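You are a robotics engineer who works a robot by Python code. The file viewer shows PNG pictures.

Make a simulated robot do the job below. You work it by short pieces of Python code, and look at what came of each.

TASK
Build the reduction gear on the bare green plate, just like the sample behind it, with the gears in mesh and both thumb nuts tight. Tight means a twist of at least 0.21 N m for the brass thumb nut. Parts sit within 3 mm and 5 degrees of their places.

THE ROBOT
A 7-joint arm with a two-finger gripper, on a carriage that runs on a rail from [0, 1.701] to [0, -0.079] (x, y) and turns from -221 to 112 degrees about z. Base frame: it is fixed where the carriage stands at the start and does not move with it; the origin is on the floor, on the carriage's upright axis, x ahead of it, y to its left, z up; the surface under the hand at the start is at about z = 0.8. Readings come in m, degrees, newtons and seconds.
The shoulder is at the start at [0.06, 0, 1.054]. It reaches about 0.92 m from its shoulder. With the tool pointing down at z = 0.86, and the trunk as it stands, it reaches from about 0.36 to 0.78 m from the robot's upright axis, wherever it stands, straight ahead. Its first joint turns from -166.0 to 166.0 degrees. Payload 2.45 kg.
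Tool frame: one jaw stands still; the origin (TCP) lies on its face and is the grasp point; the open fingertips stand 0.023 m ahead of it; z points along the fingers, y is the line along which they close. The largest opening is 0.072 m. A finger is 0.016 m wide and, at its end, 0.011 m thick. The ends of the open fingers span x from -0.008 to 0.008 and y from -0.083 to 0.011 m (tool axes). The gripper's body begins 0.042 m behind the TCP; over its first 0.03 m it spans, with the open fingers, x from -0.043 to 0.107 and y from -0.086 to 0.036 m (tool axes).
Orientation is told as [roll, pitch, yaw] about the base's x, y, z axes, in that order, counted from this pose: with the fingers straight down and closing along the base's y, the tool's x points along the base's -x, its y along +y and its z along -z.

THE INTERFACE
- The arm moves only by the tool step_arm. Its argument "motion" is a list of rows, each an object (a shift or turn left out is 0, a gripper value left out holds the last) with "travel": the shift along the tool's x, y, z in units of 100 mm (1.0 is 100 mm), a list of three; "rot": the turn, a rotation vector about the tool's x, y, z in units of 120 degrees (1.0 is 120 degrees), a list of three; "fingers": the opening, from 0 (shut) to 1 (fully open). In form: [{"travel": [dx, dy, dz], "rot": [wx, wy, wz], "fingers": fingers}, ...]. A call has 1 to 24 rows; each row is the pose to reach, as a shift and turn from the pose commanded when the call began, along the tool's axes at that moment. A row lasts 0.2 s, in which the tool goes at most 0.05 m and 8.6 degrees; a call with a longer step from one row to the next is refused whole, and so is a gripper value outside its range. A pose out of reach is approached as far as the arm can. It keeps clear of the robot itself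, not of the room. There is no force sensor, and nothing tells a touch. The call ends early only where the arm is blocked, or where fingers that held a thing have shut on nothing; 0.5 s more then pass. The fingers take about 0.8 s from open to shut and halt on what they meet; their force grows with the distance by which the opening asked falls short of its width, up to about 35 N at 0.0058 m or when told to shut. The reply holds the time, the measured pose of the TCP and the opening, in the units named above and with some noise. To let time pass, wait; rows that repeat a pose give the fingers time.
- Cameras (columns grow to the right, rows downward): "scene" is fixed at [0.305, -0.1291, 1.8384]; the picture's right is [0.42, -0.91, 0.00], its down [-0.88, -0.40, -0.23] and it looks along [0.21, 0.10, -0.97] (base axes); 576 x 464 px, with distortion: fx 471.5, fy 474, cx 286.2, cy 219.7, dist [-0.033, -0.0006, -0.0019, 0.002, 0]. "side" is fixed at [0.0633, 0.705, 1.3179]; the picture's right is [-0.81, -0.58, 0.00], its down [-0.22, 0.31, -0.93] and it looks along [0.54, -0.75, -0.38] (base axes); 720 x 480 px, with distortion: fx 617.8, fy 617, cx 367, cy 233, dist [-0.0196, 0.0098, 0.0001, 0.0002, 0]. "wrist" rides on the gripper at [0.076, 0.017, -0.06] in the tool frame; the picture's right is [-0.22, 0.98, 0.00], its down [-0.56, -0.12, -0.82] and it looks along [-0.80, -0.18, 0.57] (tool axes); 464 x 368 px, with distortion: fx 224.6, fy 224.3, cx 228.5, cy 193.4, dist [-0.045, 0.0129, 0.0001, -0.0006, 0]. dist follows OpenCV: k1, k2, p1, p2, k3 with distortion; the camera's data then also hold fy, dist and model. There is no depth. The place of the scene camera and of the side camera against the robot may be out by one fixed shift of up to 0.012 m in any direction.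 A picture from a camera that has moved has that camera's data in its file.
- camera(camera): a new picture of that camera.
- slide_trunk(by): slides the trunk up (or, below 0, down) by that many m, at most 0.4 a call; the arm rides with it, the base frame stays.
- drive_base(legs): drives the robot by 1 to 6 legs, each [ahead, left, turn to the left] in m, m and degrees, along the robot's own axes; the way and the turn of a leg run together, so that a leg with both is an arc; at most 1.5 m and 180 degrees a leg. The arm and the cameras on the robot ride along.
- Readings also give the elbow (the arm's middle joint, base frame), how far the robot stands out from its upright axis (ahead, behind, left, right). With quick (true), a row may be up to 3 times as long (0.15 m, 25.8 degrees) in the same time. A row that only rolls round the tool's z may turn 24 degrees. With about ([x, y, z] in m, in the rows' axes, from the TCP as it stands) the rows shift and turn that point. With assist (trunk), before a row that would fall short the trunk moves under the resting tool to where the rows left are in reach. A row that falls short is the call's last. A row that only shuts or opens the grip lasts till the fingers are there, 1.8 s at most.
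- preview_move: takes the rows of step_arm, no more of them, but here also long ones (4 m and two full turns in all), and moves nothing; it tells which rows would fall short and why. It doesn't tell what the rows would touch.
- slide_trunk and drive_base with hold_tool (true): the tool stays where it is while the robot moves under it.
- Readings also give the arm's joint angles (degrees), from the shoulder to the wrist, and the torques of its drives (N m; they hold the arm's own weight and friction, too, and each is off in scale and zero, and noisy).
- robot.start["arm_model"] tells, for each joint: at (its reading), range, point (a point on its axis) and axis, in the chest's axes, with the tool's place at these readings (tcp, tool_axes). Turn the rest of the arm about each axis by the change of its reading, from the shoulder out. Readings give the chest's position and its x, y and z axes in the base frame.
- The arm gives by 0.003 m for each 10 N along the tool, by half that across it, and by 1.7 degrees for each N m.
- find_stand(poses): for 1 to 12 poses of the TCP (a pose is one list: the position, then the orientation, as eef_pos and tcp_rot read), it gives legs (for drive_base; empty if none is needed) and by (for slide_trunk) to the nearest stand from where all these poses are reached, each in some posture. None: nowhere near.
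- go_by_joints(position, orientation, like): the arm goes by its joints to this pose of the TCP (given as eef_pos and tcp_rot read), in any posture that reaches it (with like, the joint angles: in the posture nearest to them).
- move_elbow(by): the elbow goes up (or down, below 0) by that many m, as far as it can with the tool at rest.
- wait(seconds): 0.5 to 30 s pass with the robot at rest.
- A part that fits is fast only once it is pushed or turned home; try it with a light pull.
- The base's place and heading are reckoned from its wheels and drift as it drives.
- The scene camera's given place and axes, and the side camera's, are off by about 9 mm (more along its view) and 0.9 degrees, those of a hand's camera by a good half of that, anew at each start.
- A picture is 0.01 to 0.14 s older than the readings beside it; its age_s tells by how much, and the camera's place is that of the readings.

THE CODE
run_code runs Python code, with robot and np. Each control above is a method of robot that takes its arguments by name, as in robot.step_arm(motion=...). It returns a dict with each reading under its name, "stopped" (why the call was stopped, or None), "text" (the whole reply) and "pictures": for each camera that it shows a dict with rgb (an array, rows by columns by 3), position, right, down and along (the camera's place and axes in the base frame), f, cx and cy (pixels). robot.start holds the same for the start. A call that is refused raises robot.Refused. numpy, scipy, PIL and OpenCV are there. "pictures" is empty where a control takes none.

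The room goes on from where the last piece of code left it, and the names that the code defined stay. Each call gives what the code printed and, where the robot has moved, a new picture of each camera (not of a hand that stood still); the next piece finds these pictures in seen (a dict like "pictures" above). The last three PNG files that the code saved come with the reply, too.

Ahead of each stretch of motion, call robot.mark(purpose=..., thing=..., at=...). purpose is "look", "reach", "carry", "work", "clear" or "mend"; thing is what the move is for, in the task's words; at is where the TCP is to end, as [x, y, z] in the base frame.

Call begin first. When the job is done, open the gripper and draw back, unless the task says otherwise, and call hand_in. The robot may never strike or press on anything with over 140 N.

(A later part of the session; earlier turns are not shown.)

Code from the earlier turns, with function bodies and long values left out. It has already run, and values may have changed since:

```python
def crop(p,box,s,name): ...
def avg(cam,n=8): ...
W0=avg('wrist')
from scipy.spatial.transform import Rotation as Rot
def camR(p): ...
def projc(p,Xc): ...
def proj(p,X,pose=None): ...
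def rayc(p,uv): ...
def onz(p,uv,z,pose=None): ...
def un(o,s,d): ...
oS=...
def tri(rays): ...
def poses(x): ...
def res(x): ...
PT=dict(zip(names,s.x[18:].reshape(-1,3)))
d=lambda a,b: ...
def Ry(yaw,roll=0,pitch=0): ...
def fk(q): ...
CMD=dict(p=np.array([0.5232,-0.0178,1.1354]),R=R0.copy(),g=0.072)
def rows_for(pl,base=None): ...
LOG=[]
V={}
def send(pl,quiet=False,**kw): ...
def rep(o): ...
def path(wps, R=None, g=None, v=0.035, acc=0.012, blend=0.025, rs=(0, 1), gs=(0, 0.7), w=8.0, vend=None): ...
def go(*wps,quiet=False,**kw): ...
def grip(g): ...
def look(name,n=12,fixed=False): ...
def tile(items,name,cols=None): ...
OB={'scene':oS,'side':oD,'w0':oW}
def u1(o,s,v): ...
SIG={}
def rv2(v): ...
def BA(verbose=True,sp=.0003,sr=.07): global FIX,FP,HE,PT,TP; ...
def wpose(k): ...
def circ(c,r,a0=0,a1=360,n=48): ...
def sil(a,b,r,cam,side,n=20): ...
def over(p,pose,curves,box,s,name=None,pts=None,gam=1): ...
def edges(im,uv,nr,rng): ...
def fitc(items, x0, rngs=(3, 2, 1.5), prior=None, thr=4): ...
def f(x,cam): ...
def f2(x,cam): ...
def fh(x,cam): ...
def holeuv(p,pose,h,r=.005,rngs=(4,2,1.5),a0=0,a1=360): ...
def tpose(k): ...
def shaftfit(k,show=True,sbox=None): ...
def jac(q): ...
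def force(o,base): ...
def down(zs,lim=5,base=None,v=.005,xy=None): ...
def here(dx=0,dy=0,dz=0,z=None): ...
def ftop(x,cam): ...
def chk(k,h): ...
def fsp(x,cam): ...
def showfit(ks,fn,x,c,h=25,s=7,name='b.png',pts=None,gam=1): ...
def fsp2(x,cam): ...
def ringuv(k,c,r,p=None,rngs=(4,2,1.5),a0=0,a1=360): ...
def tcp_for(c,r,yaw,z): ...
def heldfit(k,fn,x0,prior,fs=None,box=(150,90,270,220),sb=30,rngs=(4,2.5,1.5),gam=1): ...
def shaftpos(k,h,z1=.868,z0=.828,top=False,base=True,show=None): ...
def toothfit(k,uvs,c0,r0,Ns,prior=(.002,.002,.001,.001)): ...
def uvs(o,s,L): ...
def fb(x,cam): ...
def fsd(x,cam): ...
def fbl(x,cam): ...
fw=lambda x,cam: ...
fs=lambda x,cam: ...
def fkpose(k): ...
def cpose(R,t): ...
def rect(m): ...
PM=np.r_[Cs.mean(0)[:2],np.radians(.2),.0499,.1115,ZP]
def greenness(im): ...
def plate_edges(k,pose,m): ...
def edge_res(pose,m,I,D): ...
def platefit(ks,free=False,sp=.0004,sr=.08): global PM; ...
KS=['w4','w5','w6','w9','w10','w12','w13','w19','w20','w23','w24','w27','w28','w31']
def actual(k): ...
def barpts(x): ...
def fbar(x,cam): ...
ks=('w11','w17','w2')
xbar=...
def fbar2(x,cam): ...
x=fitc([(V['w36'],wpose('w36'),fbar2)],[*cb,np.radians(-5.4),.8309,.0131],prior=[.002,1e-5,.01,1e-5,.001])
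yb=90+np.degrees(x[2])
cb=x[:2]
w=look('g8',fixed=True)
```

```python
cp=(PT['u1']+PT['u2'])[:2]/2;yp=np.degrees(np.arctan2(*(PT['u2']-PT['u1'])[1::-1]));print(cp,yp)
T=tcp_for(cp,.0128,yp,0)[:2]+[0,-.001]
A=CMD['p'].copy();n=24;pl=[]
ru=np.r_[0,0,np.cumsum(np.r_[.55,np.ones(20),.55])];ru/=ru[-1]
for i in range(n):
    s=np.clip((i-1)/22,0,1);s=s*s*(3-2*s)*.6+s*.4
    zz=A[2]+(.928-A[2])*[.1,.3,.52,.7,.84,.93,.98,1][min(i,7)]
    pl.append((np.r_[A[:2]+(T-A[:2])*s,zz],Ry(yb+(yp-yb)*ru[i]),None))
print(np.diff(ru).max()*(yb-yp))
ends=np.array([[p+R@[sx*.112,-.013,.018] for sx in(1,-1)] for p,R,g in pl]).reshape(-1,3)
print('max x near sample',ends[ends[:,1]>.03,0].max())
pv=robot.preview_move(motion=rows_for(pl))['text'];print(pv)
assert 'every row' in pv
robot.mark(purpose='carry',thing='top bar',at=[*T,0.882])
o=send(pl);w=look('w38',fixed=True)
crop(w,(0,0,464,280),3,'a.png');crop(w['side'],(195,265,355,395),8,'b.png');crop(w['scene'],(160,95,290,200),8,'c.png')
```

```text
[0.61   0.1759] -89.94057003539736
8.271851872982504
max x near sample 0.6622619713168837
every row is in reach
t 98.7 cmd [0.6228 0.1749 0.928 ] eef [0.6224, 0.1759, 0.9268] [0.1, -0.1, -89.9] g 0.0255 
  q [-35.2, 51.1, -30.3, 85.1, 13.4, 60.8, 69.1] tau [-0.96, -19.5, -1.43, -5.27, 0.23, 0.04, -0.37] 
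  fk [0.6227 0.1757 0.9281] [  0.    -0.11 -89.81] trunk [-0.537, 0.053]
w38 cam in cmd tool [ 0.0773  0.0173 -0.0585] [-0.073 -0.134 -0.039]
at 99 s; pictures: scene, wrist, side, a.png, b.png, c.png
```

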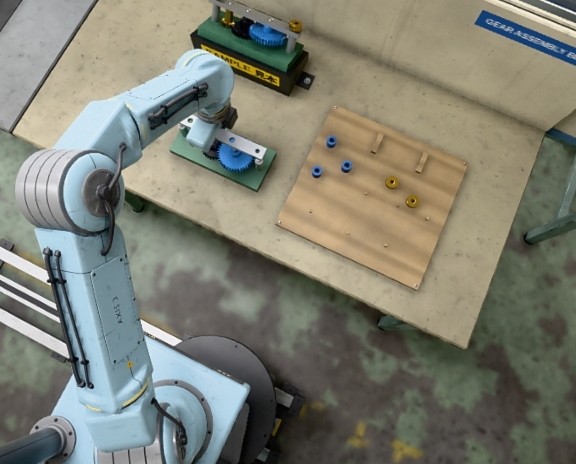

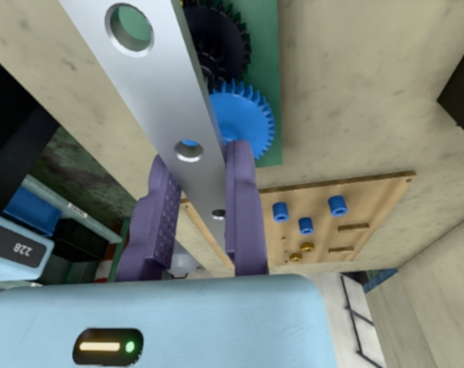

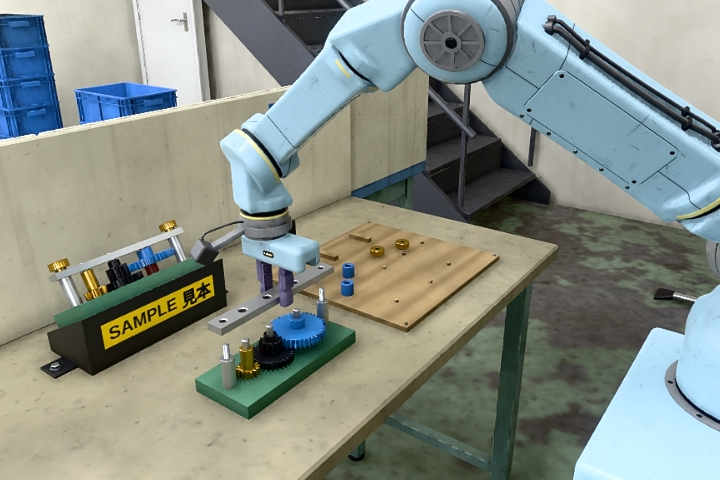

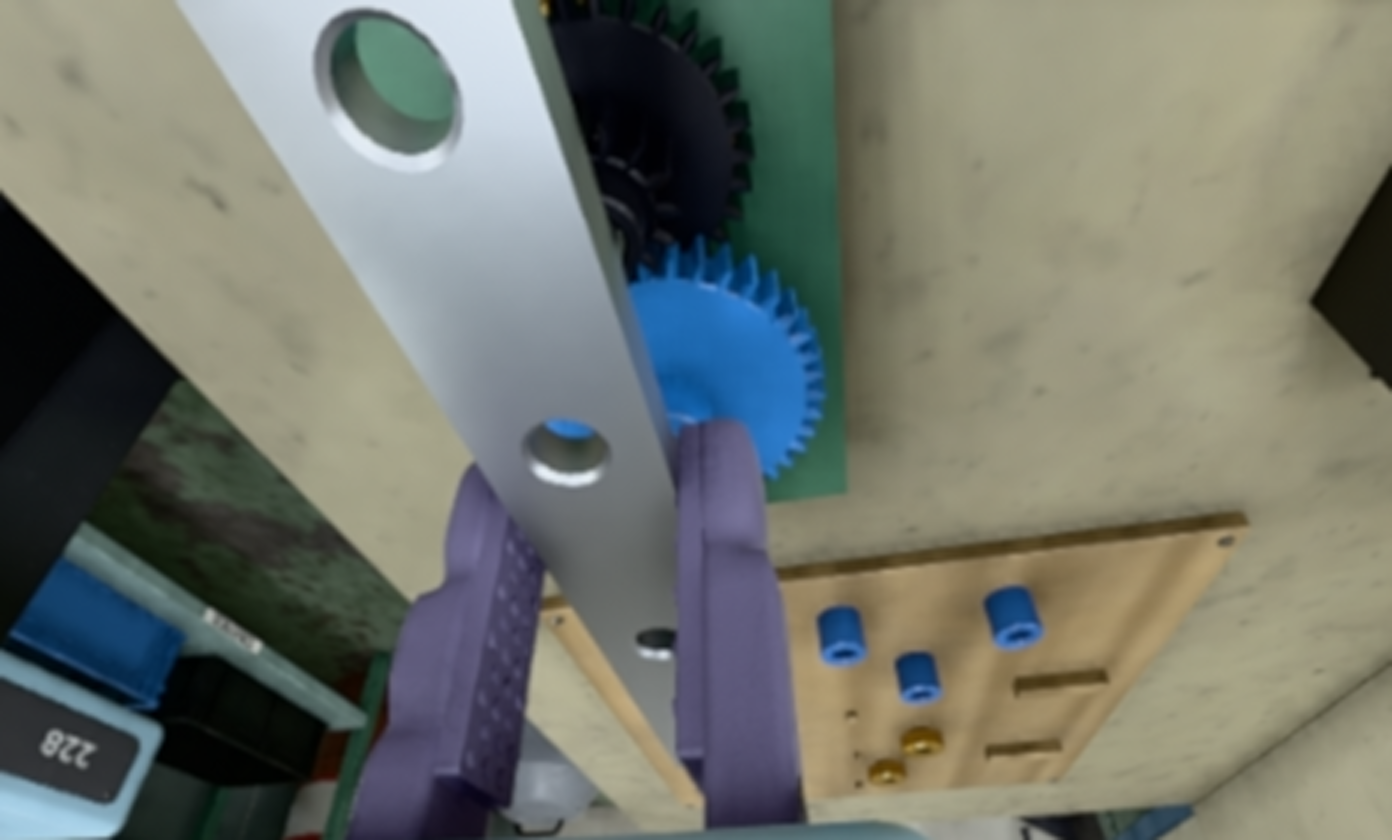

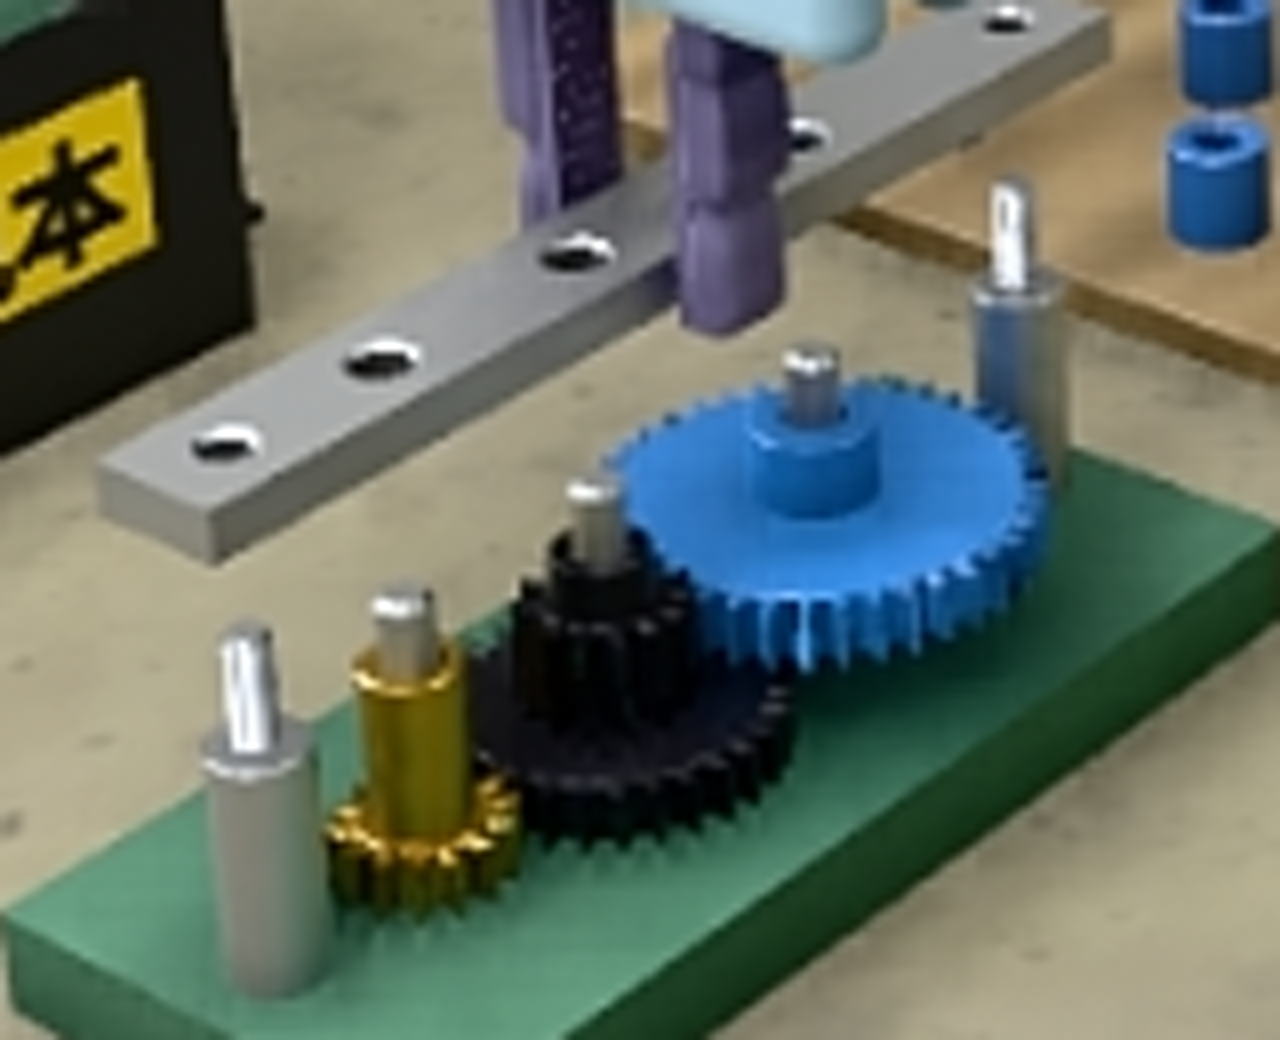

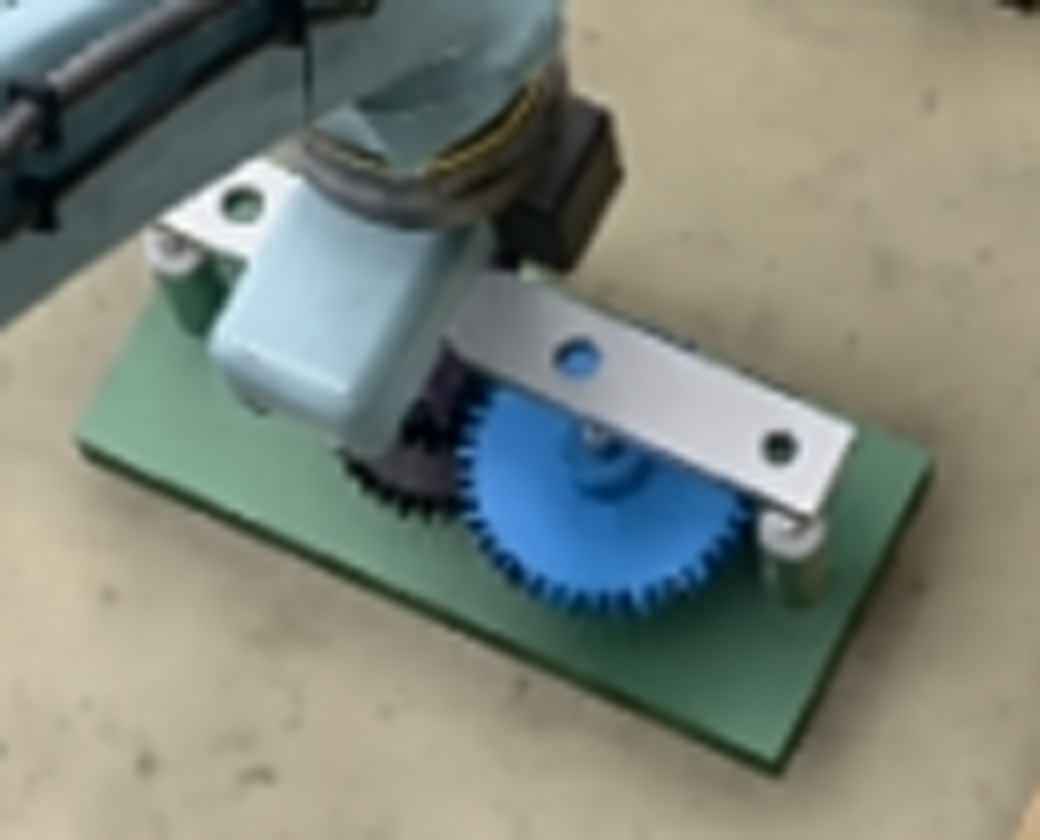

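```python
def blendprior(k):
    if 'cmd0' not in V[k]:
        V[k]['cmd0']=dict(V[k]['cmd']);R,t=fkpose(k);c=V[k]['cmd0']
        V[k]['cmd']=dict(c,p=.35*c['p']+.65*t,R=rv2(.65*Rot.from_matrix(R@c['R'].T).as_rotvec())@c['R'])
OB['w38']=un((0,0),3,dict(cB=(846,492),sA=(1226,541),sD=(557,622),hd1=(1018,635),hd2=(921,694)));blendprior('w38')
oS.update(un((160,95),8,dict(cB=(936,461),cC=(779,760))))
BA(verbose=['h1','h2','h3','u1','u2','t1','t2','cA','cB','cC','cD','n1','n2'],sp=.0004)
Cs=np.array([PT[n] for n in('cA','cB','cC','cD')]);PM=np.r_[Cs.mean(0)[:2],np.arctan2((Cs[1]+Cs[2]-Cs[0]-Cs[3])[0],.447),(Cs[0]+Cs[1]-Cs[2]-Cs[3])[0]/4,(Cs[0]+Cs[3]-Cs[2]-Cs[1])[1]/4,Cs[:,2].mean()];print(PM)
cp=(PT['u1']+PT['u2'])/2;HY=[PT[n][1]-cp[1] for n in('u1','h1','h2','h3','u2')];print(cp,HY)
def barfit(k,z0):
    L=lambda a,b,n=20:np.linspace(a,b,n)
    def tr(x,cs): 
        R=rv2(x[3:6]);return [c@R.T+x[:3] for c in cs]
    def fsd(x,cam):
        w,l=x[6],x[7]
        return tr(x,[L([-w,.105,0],[-w,.02,0]),L([-w,.105,-.01],[-w,.02,-.01]),L([w,.105,0],[w,.02,0]),L([-w,-.025,0],[-w,-.105,0]),L([-w,-.025,-.01],[-w,-.105,-.01]),L([-.01,l,0],[.01,l,0],10),L([-.01,l,-.01],[.01,l,-.01],10),L([w,l,-.002],[w,l,-.008],5),L([-w,-l,-.002],[-w,-l,-.008],5)])
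    def fsc(x,cam):
        w,l=x[8],x[7]+x[8]-x[6]
        return tr(x,[L([-w,-.015,0],[-w,-.105,0]),L([w,-.025,0],[w,-.105,0]),L([-.01,-l,0],[.01,-l,0],8),L([-w,.105,0],[-w,.09,0],6),circ([0,HY[0],0],x[9],n=14),circ([0,HY[4],0],x[9],n=14),circ([0,HY[3],0],x[9]+.001,n=14)])
    def fwr(x,cam):
        w=x[10]
        return tr(x,[L([-w,.07,0],[-w,.02,0]),L([w,.07,0],[w,.02,0]),circ([0,HY[1],0],x[11],n=20),circ([0,HY[2],0],x[11],n=20)])
    x0=[*cp[:2],z0,0,0,0,.013,.1105,.013,.005,.013,.0063];pr=[.01]*3+[.05]*3+[.0005,.001,.0007,.001,.0002,.0005]
    its=[(V[k]['side'],FIX['side'],fsd),(V[k]['scene'],FIX['scene'],fsc),(V[k],wpose(k),fwr)]
    xa=fitc(its[:2],x0,prior=pr,rngs=(2,1.5,1));print('fixed',((xa[:2]-cp[:2])*1e3).round(2),xa[2].round(4),np.degrees(xa[3:6]).round(2),xa[6:10],round(fitc.rms,2))
    x=fitc(its[2:],xa,prior=pr,rngs=(7,4,2,1.5));print('wrist',((x[:2]-cp[:2])*1e3).round(2),x[2].round(4),np.degrees(x[3:6]).round(2),x[10:],round(fitc.rms,2))
    x=fitc(its,x,prior=pr,rngs=(2,1.5,1));print('all  ',((x[:2]-cp[:2])*1e3).round(2),x[2].round(4),np.degrees(x[3:6]).round(2),x[6:],round(fitc.rms,2))
    over(V[k],wpose(k),fwr(x,0),(40,0,300,200),4,'a.png',pts=fitc.pts[2]);over(V[k]['side'],FIX['side'],fsd(x,0),(195,255,355,385),8,'b.png',pts=fitc.pts[0]);over(V[k]['scene'],FIX['scene'],fsc(x,0),(160,95,290,200),8,'c.png',pts=fitc.pts[1])
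    return x
xB=barfit('w38',.920)
```

```text
cost 100.88657032505459 536 HE [-0.1375  0.3574 -0.1995] [ 0.0795  0.0177 -0.0585] sd [0.0633 0.0577 0.0515] [0.0003 0.0002 0.0004] finger [-0.0004 -0.      0.0008]
w0 drot [0.03 0.   0.02] dp mm [-0.05  0.06  0.44]
w1 drot [-0.02 -0.01  0.  ] dp mm [-0.06 -0.09  0.1 ]
w2 drot [0.02 0.02 0.01] dp mm [-0.09  0.11 -0.14]
w3 drot [0.   0.04 0.  ] dp mm [-0.26 -0.36  0.04]
w4 drot [-0.01 -0.02 -0.04] dp mm [ 0.07 -0.54 -0.05]
w17 drot [-0.11 -0.02  0.  ] dp mm [ 0.1   0.17 -0.35]
w11 drot [ 0.   -0.03 -0.05] dp mm [-0.06  0.2   0.1 ]
w36 drot [ 0.03 -0.02  0.  ] dp mm [0.18 0.04 0.57]
w23 drot [-0.01  0.01  0.03] dp mm [-0.35 -0.13 -0.24]
w19 drot [0.   0.   0.01] dp mm [ 0.02 -0.07 -0.23]
w27 drot [0.03 0.02 0.  ] dp mm [0.09 0.7  0.14]
w38 drot [ 0.01 -0.06 -0.02] dp mm [ 0.39 -0.04 -0.2 ]
[[-0.5, -0.1], [0.0, -0.2], [-0.0, 0.7], [0.3, 0.2], [-0.1, -0.0], [-0.0, -0.5], [-0.3, 0.4], [-0.1, 0.3], [0.1, 0.4]]
h1 [0.6098 0.238  0.8199] [0.34 0.34 0.47] {}
h2 [0.61   0.1938 0.8199] [0.31 0.31 0.47] {}
h3 [0.61   0.1395 0.8199] [0.29 0.29 0.47] {}
u1 [0.6097 0.2708 0.8634] [0.38 0.37 0.48] {}
u2 [0.6099 0.0812 0.8635] [0.28 0.28 0.47] {}
t1 [0.6097 0.2708 0.8848] [0.39 0.38 0.61] {}
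t2 [0.6099 0.0812 0.8848] [0.3  0.29 0.62] {}
cA [0.6598 0.2876 0.8199] [0.41 0.38 0.47] {'w0': [-0.9, 0.4]}
cB [0.6599 0.0641 0.8199] [0.28 0.27 0.46] {'scene': [-0.7, -0.8], 'w36': [1.0, 0.4]}
cC [0.56   0.0639 0.82  ] [0.28 0.32 0.47] {}
cD [0.5597 0.2872 0.82  ] [0.45 0.45 0.47] {}
n1 [ 0.7056 -0.2007  0.8252] [0.33 0.3  0.46] {'w3': [-0.4, 0.8], 'w17': [0.5, -0.1]}
n2 [ 0.6848 -0.2589  0.8252] [0.41 0.47 0.48] {'w0': [0.0, 0.6]}
[0.6099 0.1757 0.001  0.05   0.1117 0.82  ]
[0.6098 0.176  0.8634] [np.float64(0.09481885371017001), np.float64(0.06201359405135798), np.float64(0.01778108399092504), np.float64(-0.03656152849140068), np.float64(-0.09481885371016999)]
fixed [0.38 0.02] 0.9191 [-0.04 -0.67 -0.13] [0.0129 0.1099 0.0131 0.0045] 0.17
wrist [ 0.91 -0.04] 0.9191 [-0.09 -0.31  0.04] [0.013  0.0062] 0.11
all   [ 0.68 -0.09] 0.9189 [-0.   -0.53 -0.12] [0.0129 0.1099 0.0131 0.0045 0.0131 0.0062] 0.18
at 99 s; pictures: a.png, b.png, c.png
```

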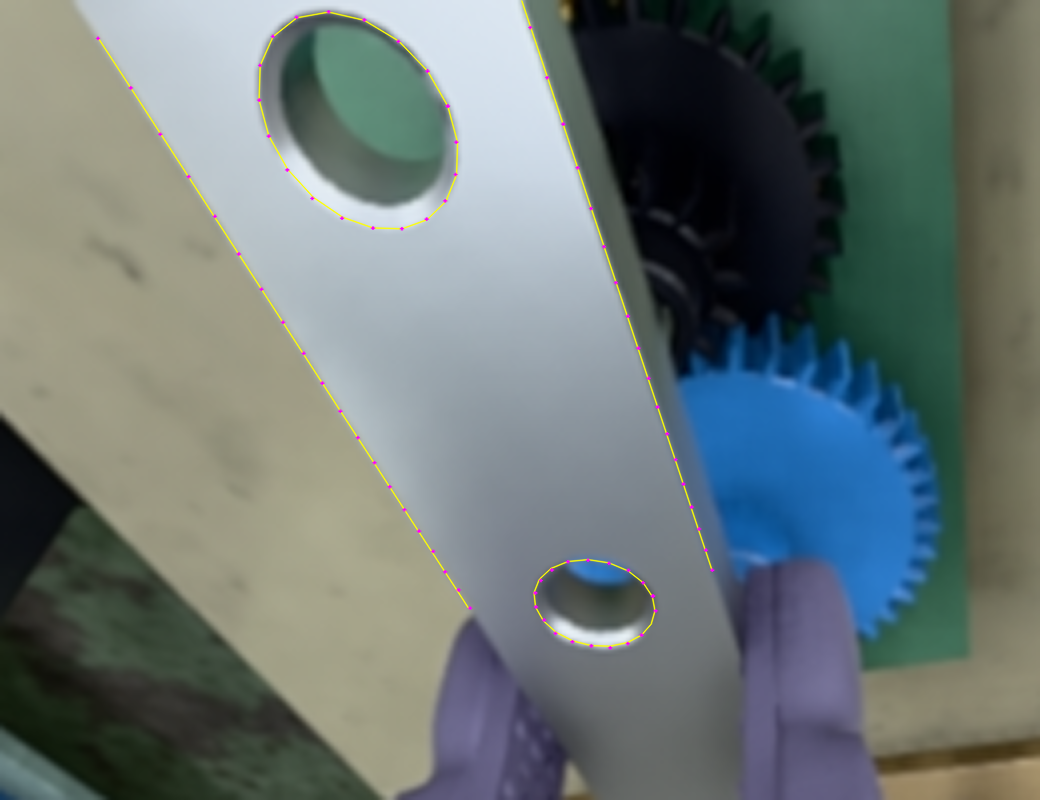

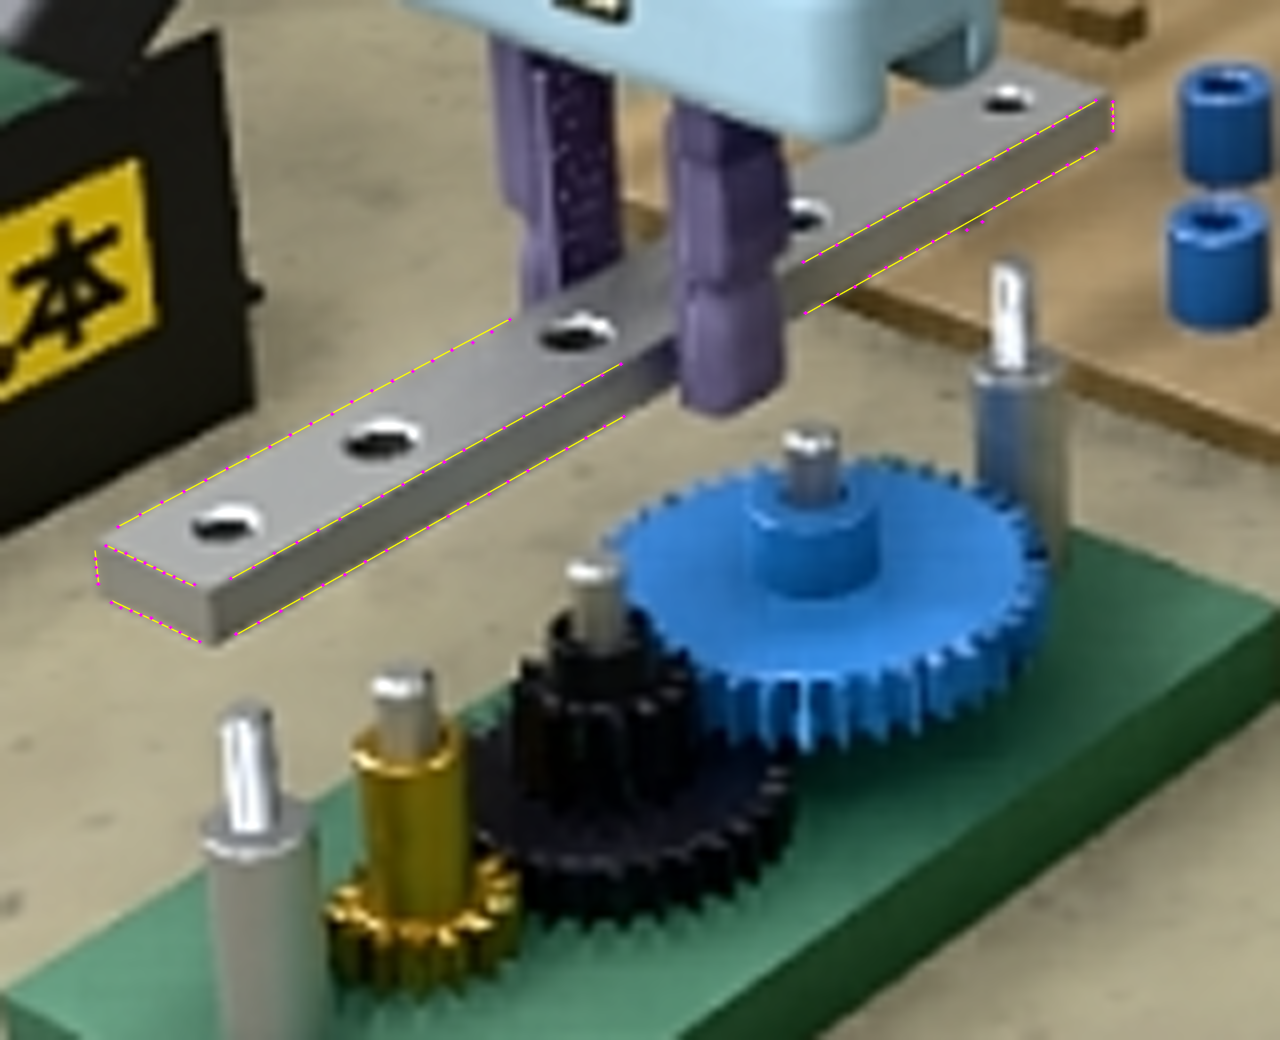

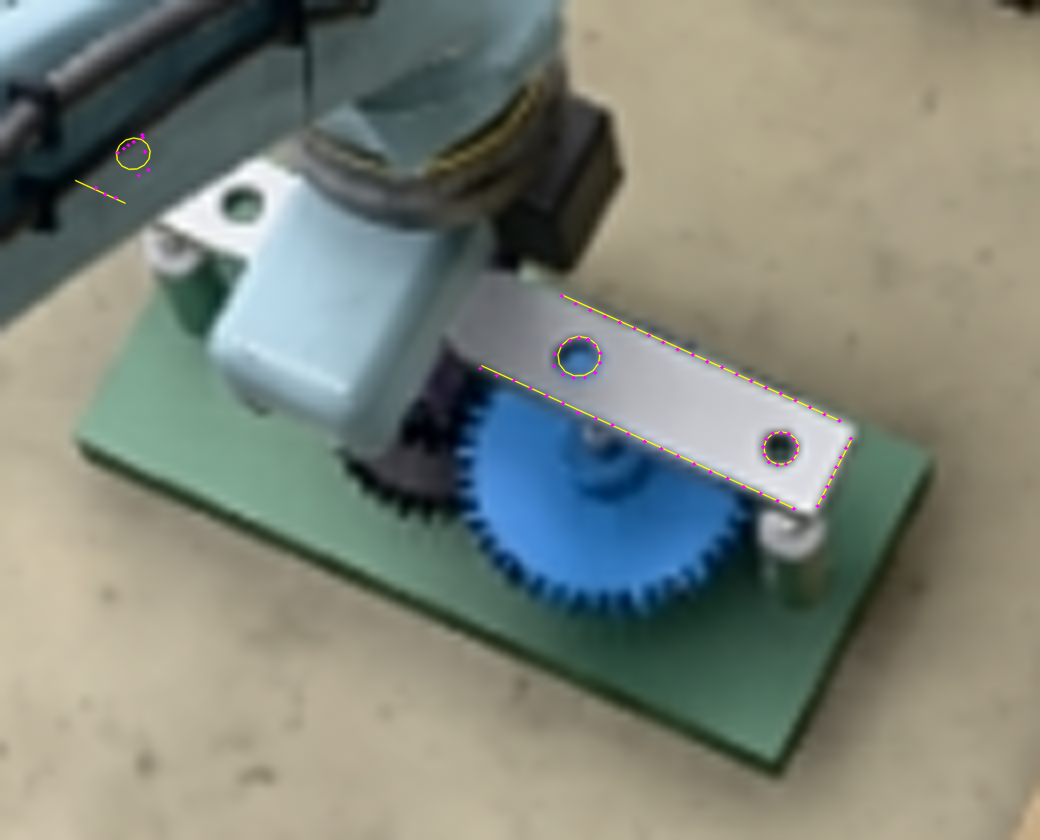

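```python
go(here(-.0005,.0002,z=.906),R=Ry(yp+.1),v=.012);w=look('w39',fixed=True);platefit(['w39'])
xB=barfit('w39',.897)
```

```text
t 99.7 cmd [0.6223 0.1751 0.906 ] eef [0.6227, 0.1763, 0.9059] [0.0, -0.1, -89.8] g 0.0255 
  q [-34.8, 52.8, -29.4, 85.8, 15.3, 58.0, 69.1] tau [-0.43, -19.15, -2.03, -5.61, 0.03, 0.2, -0.34] 
  fk [0.6216 0.1758 0.9062] [ -0.03  -0.07 -89.72] trunk [-0.537, 0.053]
w39 cam in cmd tool [ 0.0783  0.016  -0.059 ] [-0.116 -0.08  -0.147]
w39 [13 17  0  0] rms 0.09 vs fk [ 0.01 -0.02  0.02] [ 0.55  0.1  -0.08] vs cmd [-0.05  0.01  0.14] [-0.23  0.78  0.17]
fixed [-0.91 -0.12] 0.8973 [-0.1  -0.77 -0.05] [0.0128 0.1097 0.0133 0.0047] 0.18
wrist [-0.26  1.3 ] 0.8969 [ 0.85  2.84 -0.23] [0.0127 0.0055] 0.46
all   [-0.55  0.96] 0.8968 [ 0.05 -0.08 -0.01] [0.0128 0.1086 0.0135 0.0045 0.0131 0.0056] 0.33
at 100 s; pictures: scene, wrist, side, a.png, b.png, c.png
```

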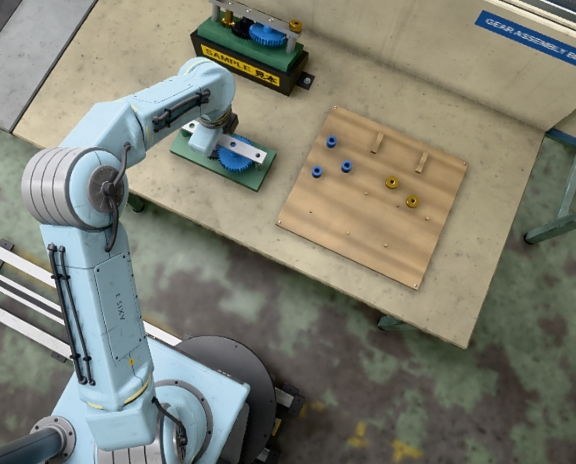

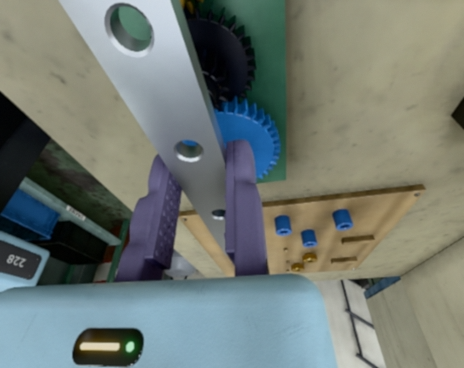

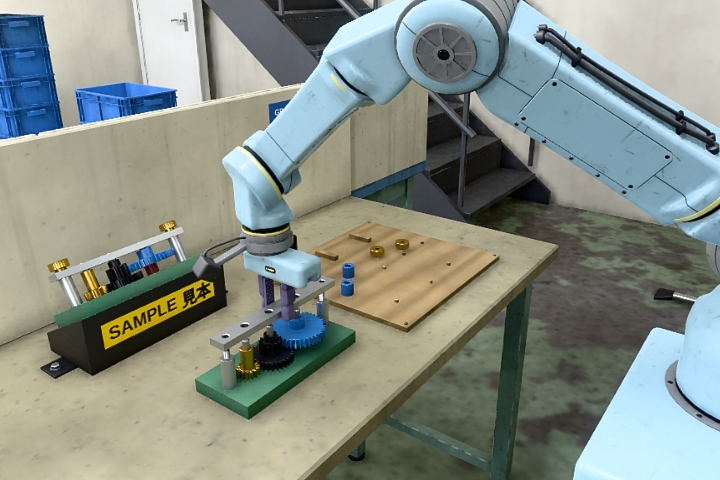

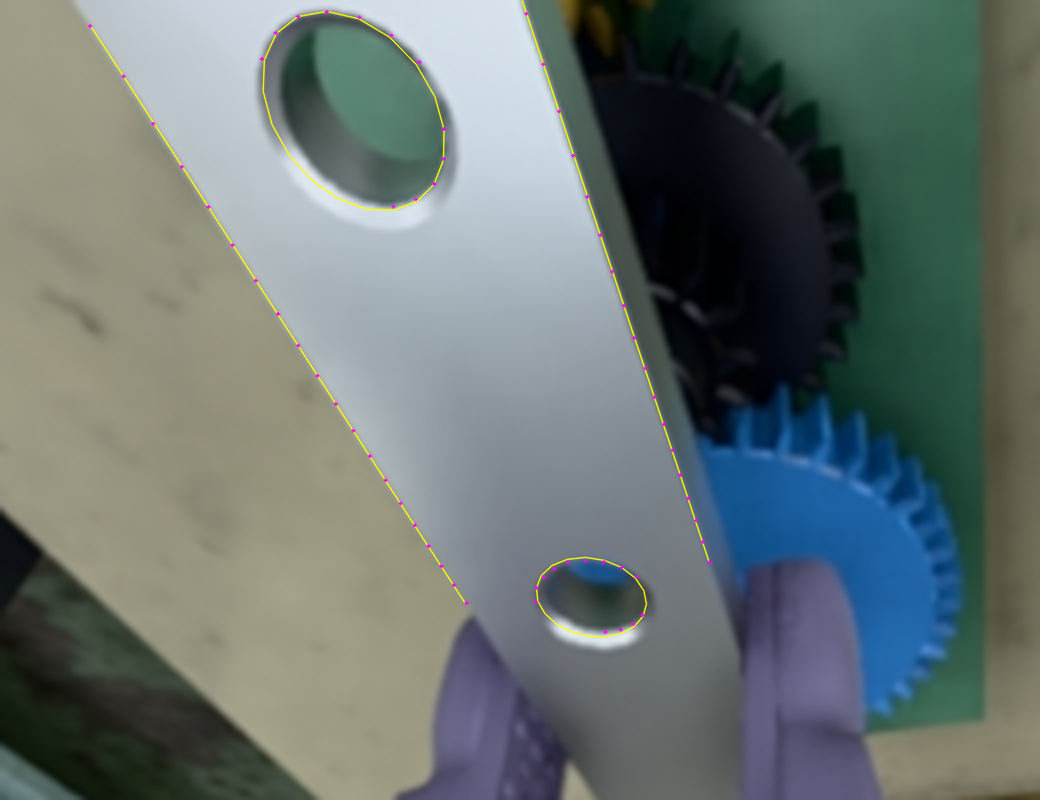

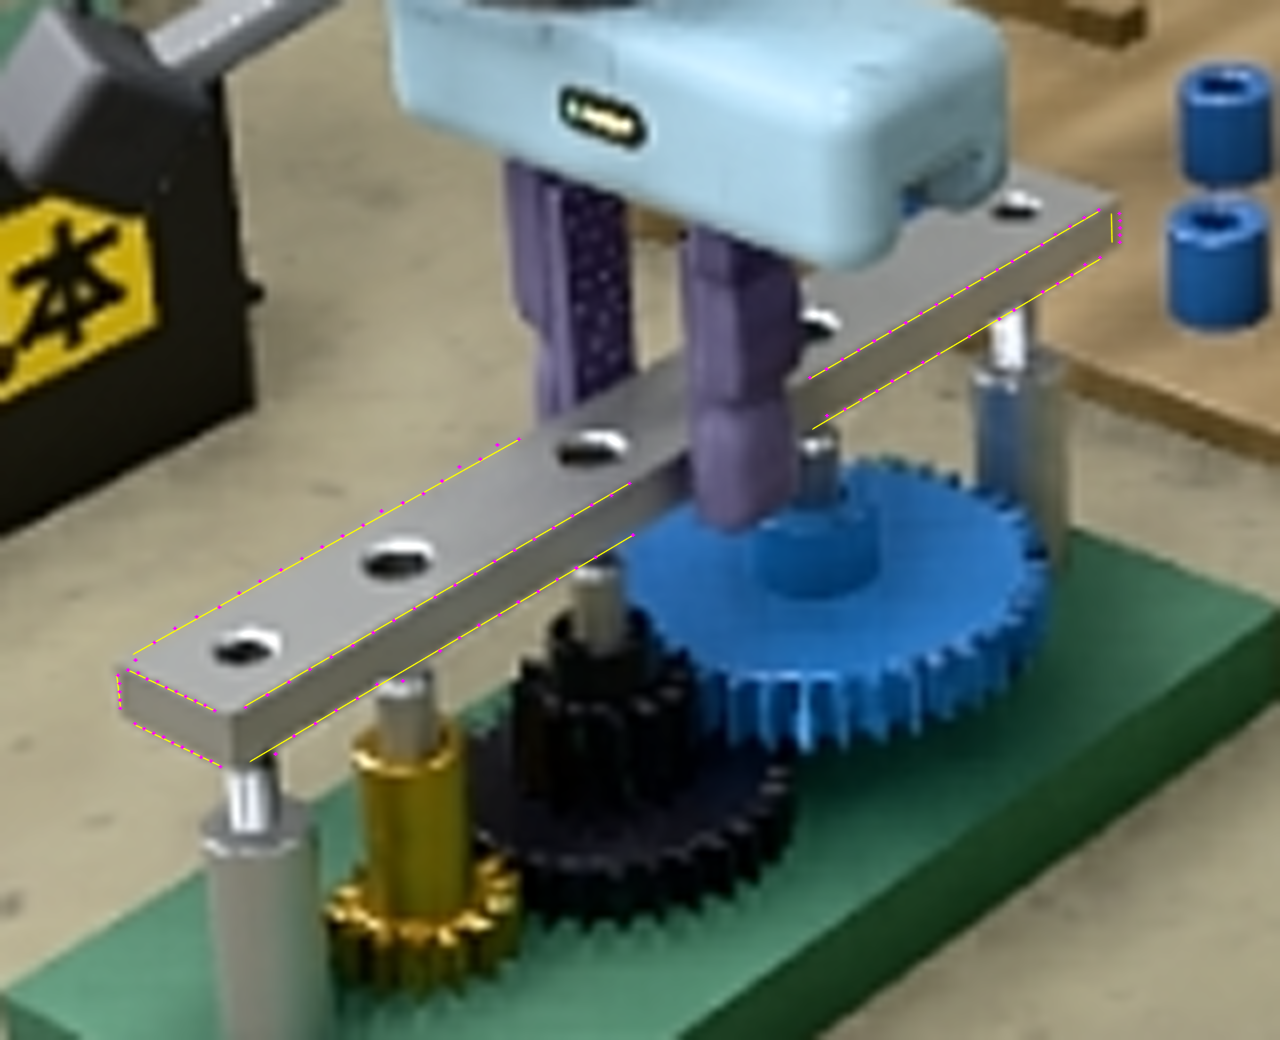

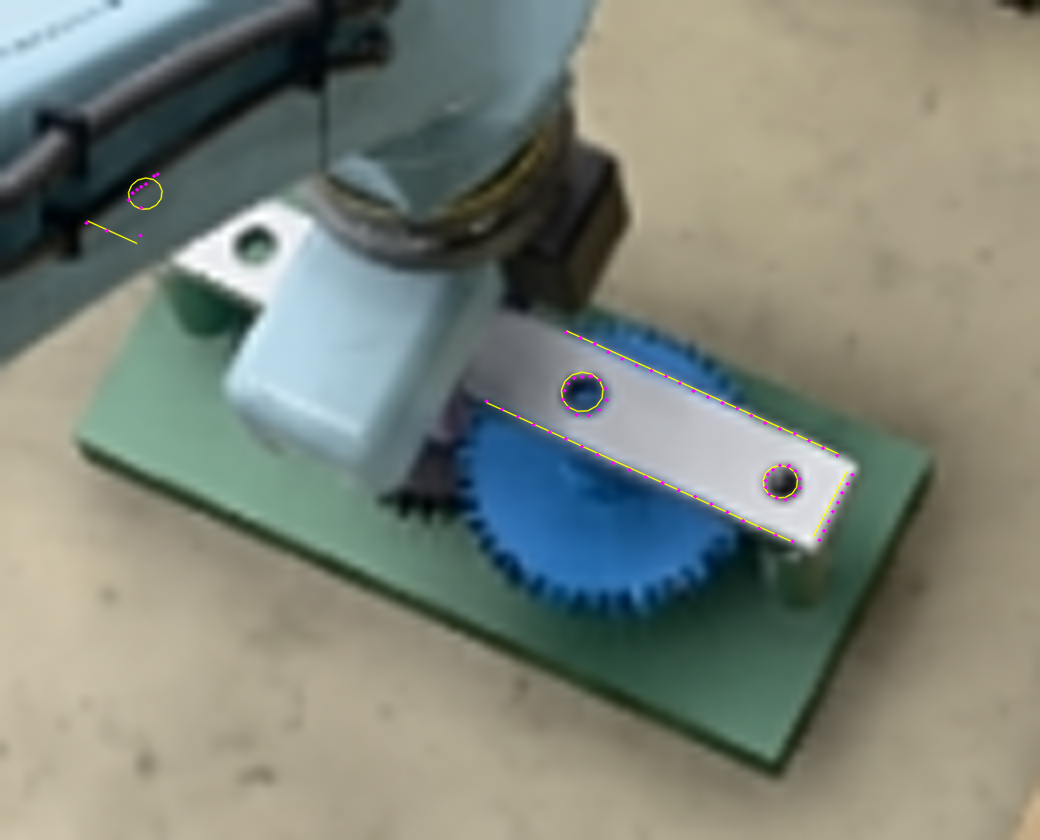

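```python
b0=LOG[-1]['out'];xy=here(.0004,-.0001)[:2]
down([.897,.888,.8815],base=b0,v=.004,xy=xy,lim=4);w=look('w40',fixed=True);platefit(['w40'])
crop(w,(40,0,340,240),4,'a.png');crop(w['side'],(195,275,355,405),8,'b.png')
```

```text
z 0.897 eef [0.6218, 0.1746, 0.8955] [0.0, -0.1, -89.8] fk [0.622  0.1753 0.8964] g 0.0255 F on tool [-0.5  0.1  0. ]
z 0.888 eef [0.6228, 0.1755, 0.8875] [0.0, -0.1, -89.8] fk [0.6228 0.1749 0.8878] g 0.0255 F on tool [-0.5  0.  -0.3]
z 0.8815 eef [0.6234, 0.1755, 0.8829] [0.0, -0.1, -89.8] fk [0.6233 0.1746 0.8838] g 0.0255 F on tool [-1.3 -0.2  3.5]
w40 cam in cmd tool [ 0.0759  0.0171 -0.0611] [ 0.018 -0.068  0.028]
w40 [17 15  0  0] rms 0.1 vs fk [ 0.04  0.02 -0.01] [-0.38  0.22 -0.73] vs cmd [-0.05  0.03  0.05] [ 0.14 -0.23  1.59]
at 102 s; pictures: scene, wrist, side, a.png, b.png
```

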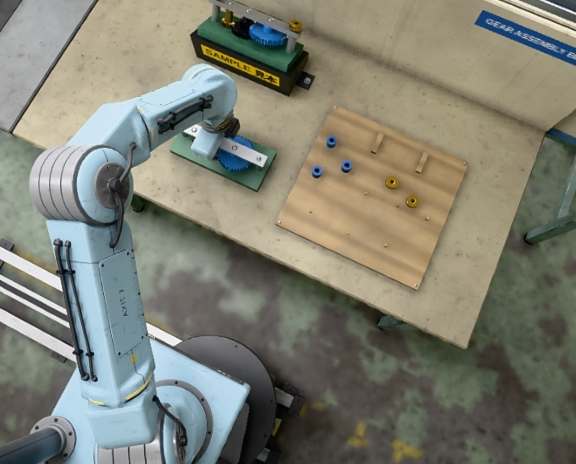

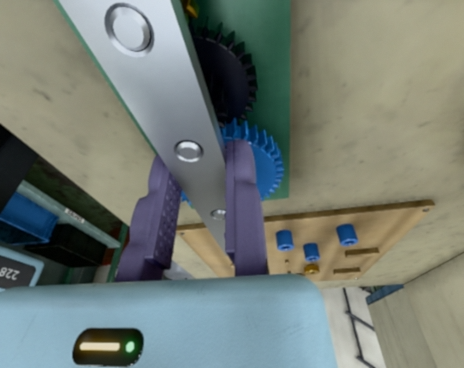

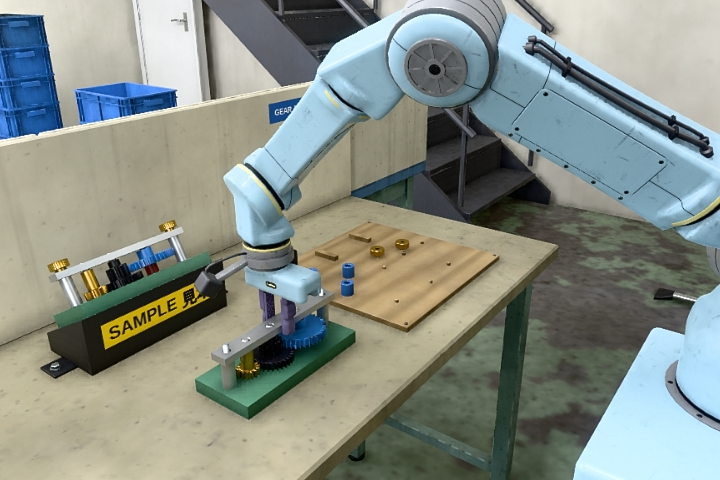

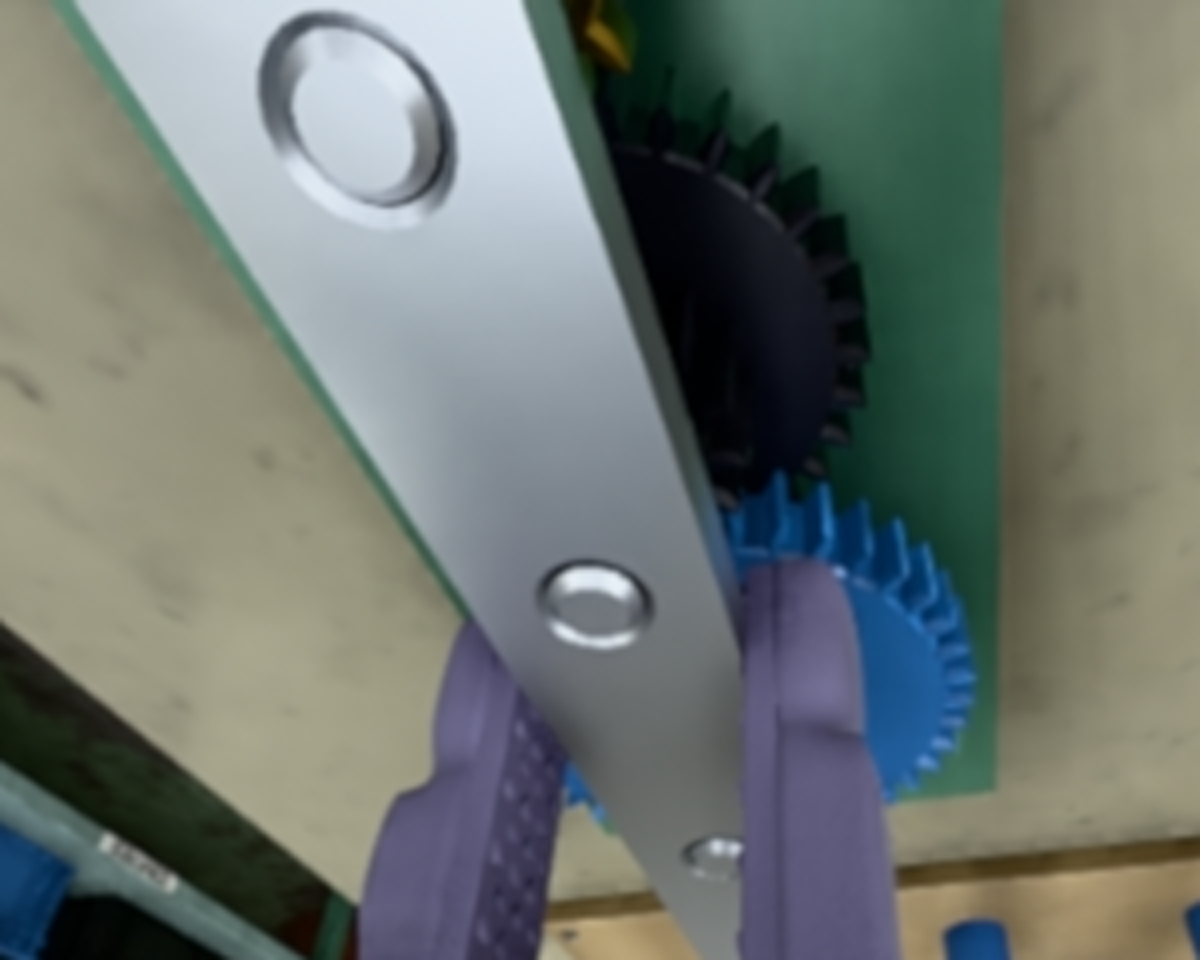

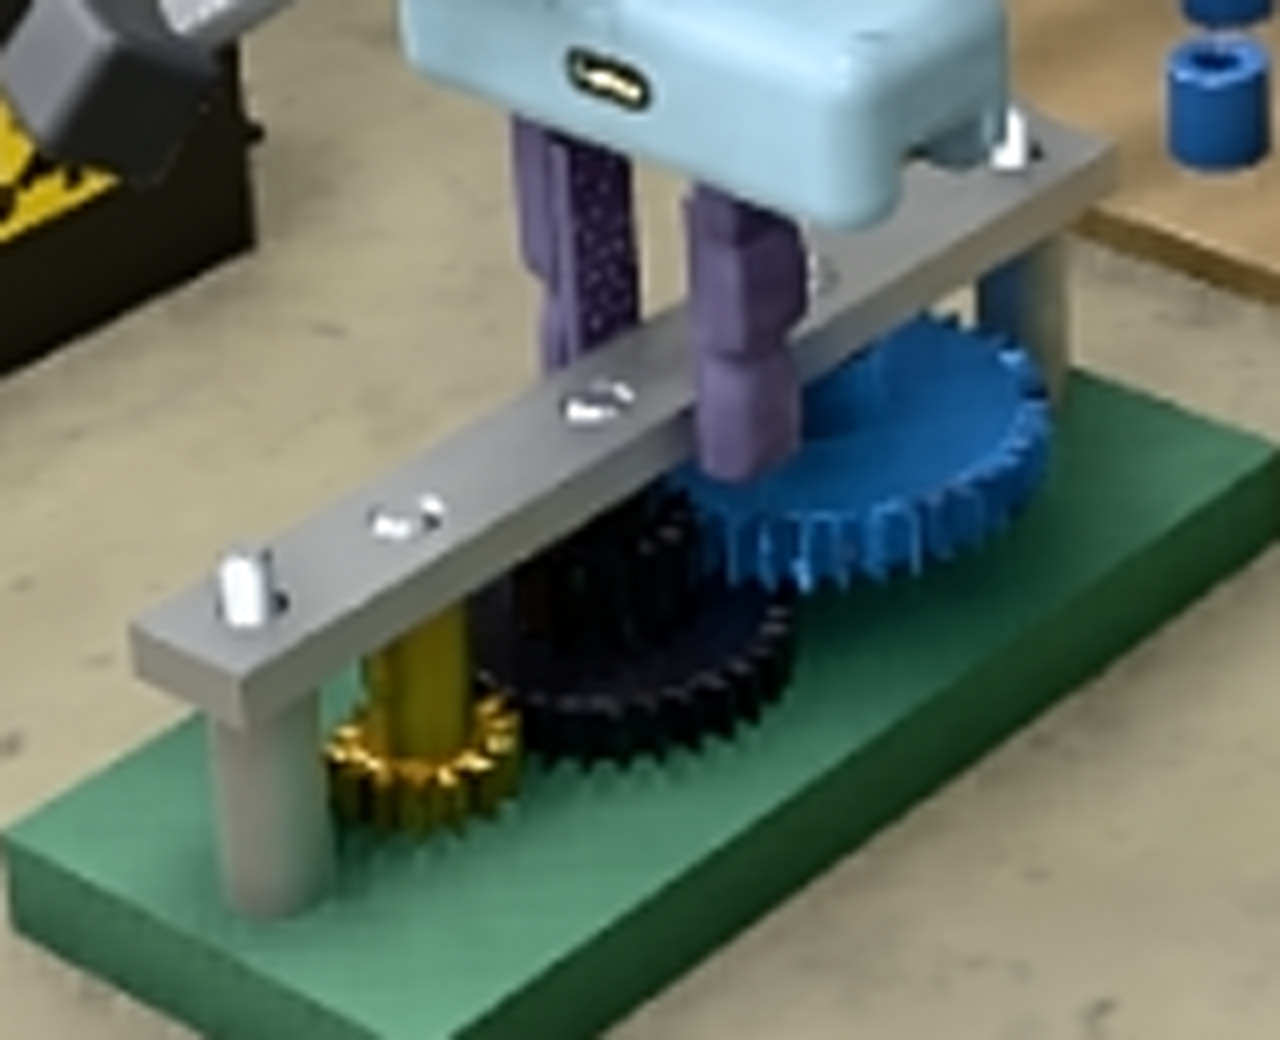

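```python
def fnut(x,cam):
    a=np.degrees(np.arctan2(cam[1]-x[1],cam[0]-x[0]))
    return [circ(x[:3],x[3]-.0005,a+100,a+260),circ([x[0],x[1],x[4]],x[3],a-60,a+60,20)]+[sil([x[0],x[1],x[4]+.002],[x[0],x[1],x[2]-.002],x[3],cam,s,5) for s in(1,-1)]
ks=('w11','w17','w36')
xn=fitc([(V[k],wpose(k),fnut) for k in ks],[*PT['n1'],.015,.816]);print(xn,fitc.sd*1e3,fitc.rms)
showfit(ks,fnut,xn,xn[:3],h=45,s=5,pts=fitc.pts)
robot.mark(purpose='clear',thing='top bar',at=here(z=.93).tolist())
send([(here(z=.8825),CMD['R'],None),(here(z=.8825),CMD['R'],.042)],quiet=True)
c=xn[:2];Y1=30
robot.mark(purpose='reach',thing='first thumb nut',at=tcp_for(c,.0153,Y1,.8372).tolist())
go(here(dx=.0012,z=.89),here(dx=.0012,z=.95),tcp_for(c,.018,Y1,.945),tcp_for(c,.018,Y1,.858),R=Ry(Y1),rs=(.07,.95),blend=.035,w=8.3)
w=look('w41',fixed=True)
x=fitc([(w,wpose('w41'),fnut)],xn,prior=[.003,.003,.0001,.0001,.0001],rngs=(4,3,1.5));print(x,fitc.rms)
over(w,wpose('w41'),fnut(x,wpose('w41')[1]),(100,50,350,250),5,'a.png',pts=fitc.pts[0]);crop(w['side'],(195,275,355,405),8,'c.png')
```

```text
code9:10: RuntimeWarning: invalid value encountered in sqrt
  o=r*(w*r/D+side*np.cross(d,w)*np.sqrt(1-(r/D)**2));return np.linspace(a,b,n)+o
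[ 0.7056 -0.2004  0.8254  0.014   0.8149] [0.0236 0.0236 0.0565 0.0371 0.0843] 0.30713332088026046
t 107.1 cmd [ 0.6966 -0.1848  0.858 ] eef [0.6962, -0.1837, 0.8579] [0.2, 0.1, 29.8] g 0.0423 
  q [17.5, 63.4, 2.8, 63.2, -20.1, 62.9, -61.2] tau [-0.24, -21.75, 0.96, -6.57, 0.15, -0.24, -0.29] 
  fk [ 0.6961 -0.1845  0.8577] [ 0.19  0.16 29.79] trunk [-0.537, 0.053]
w41 cam in cmd tool [ 0.0766  0.0179 -0.06  ] [-0.35   0.139  0.208]
[ 0.7055 -0.201   0.8254  0.0139  0.8148] 0.24097705192347318
at 107 s; pictures: scene, wrist, side, b.png, a.png, c.png
```

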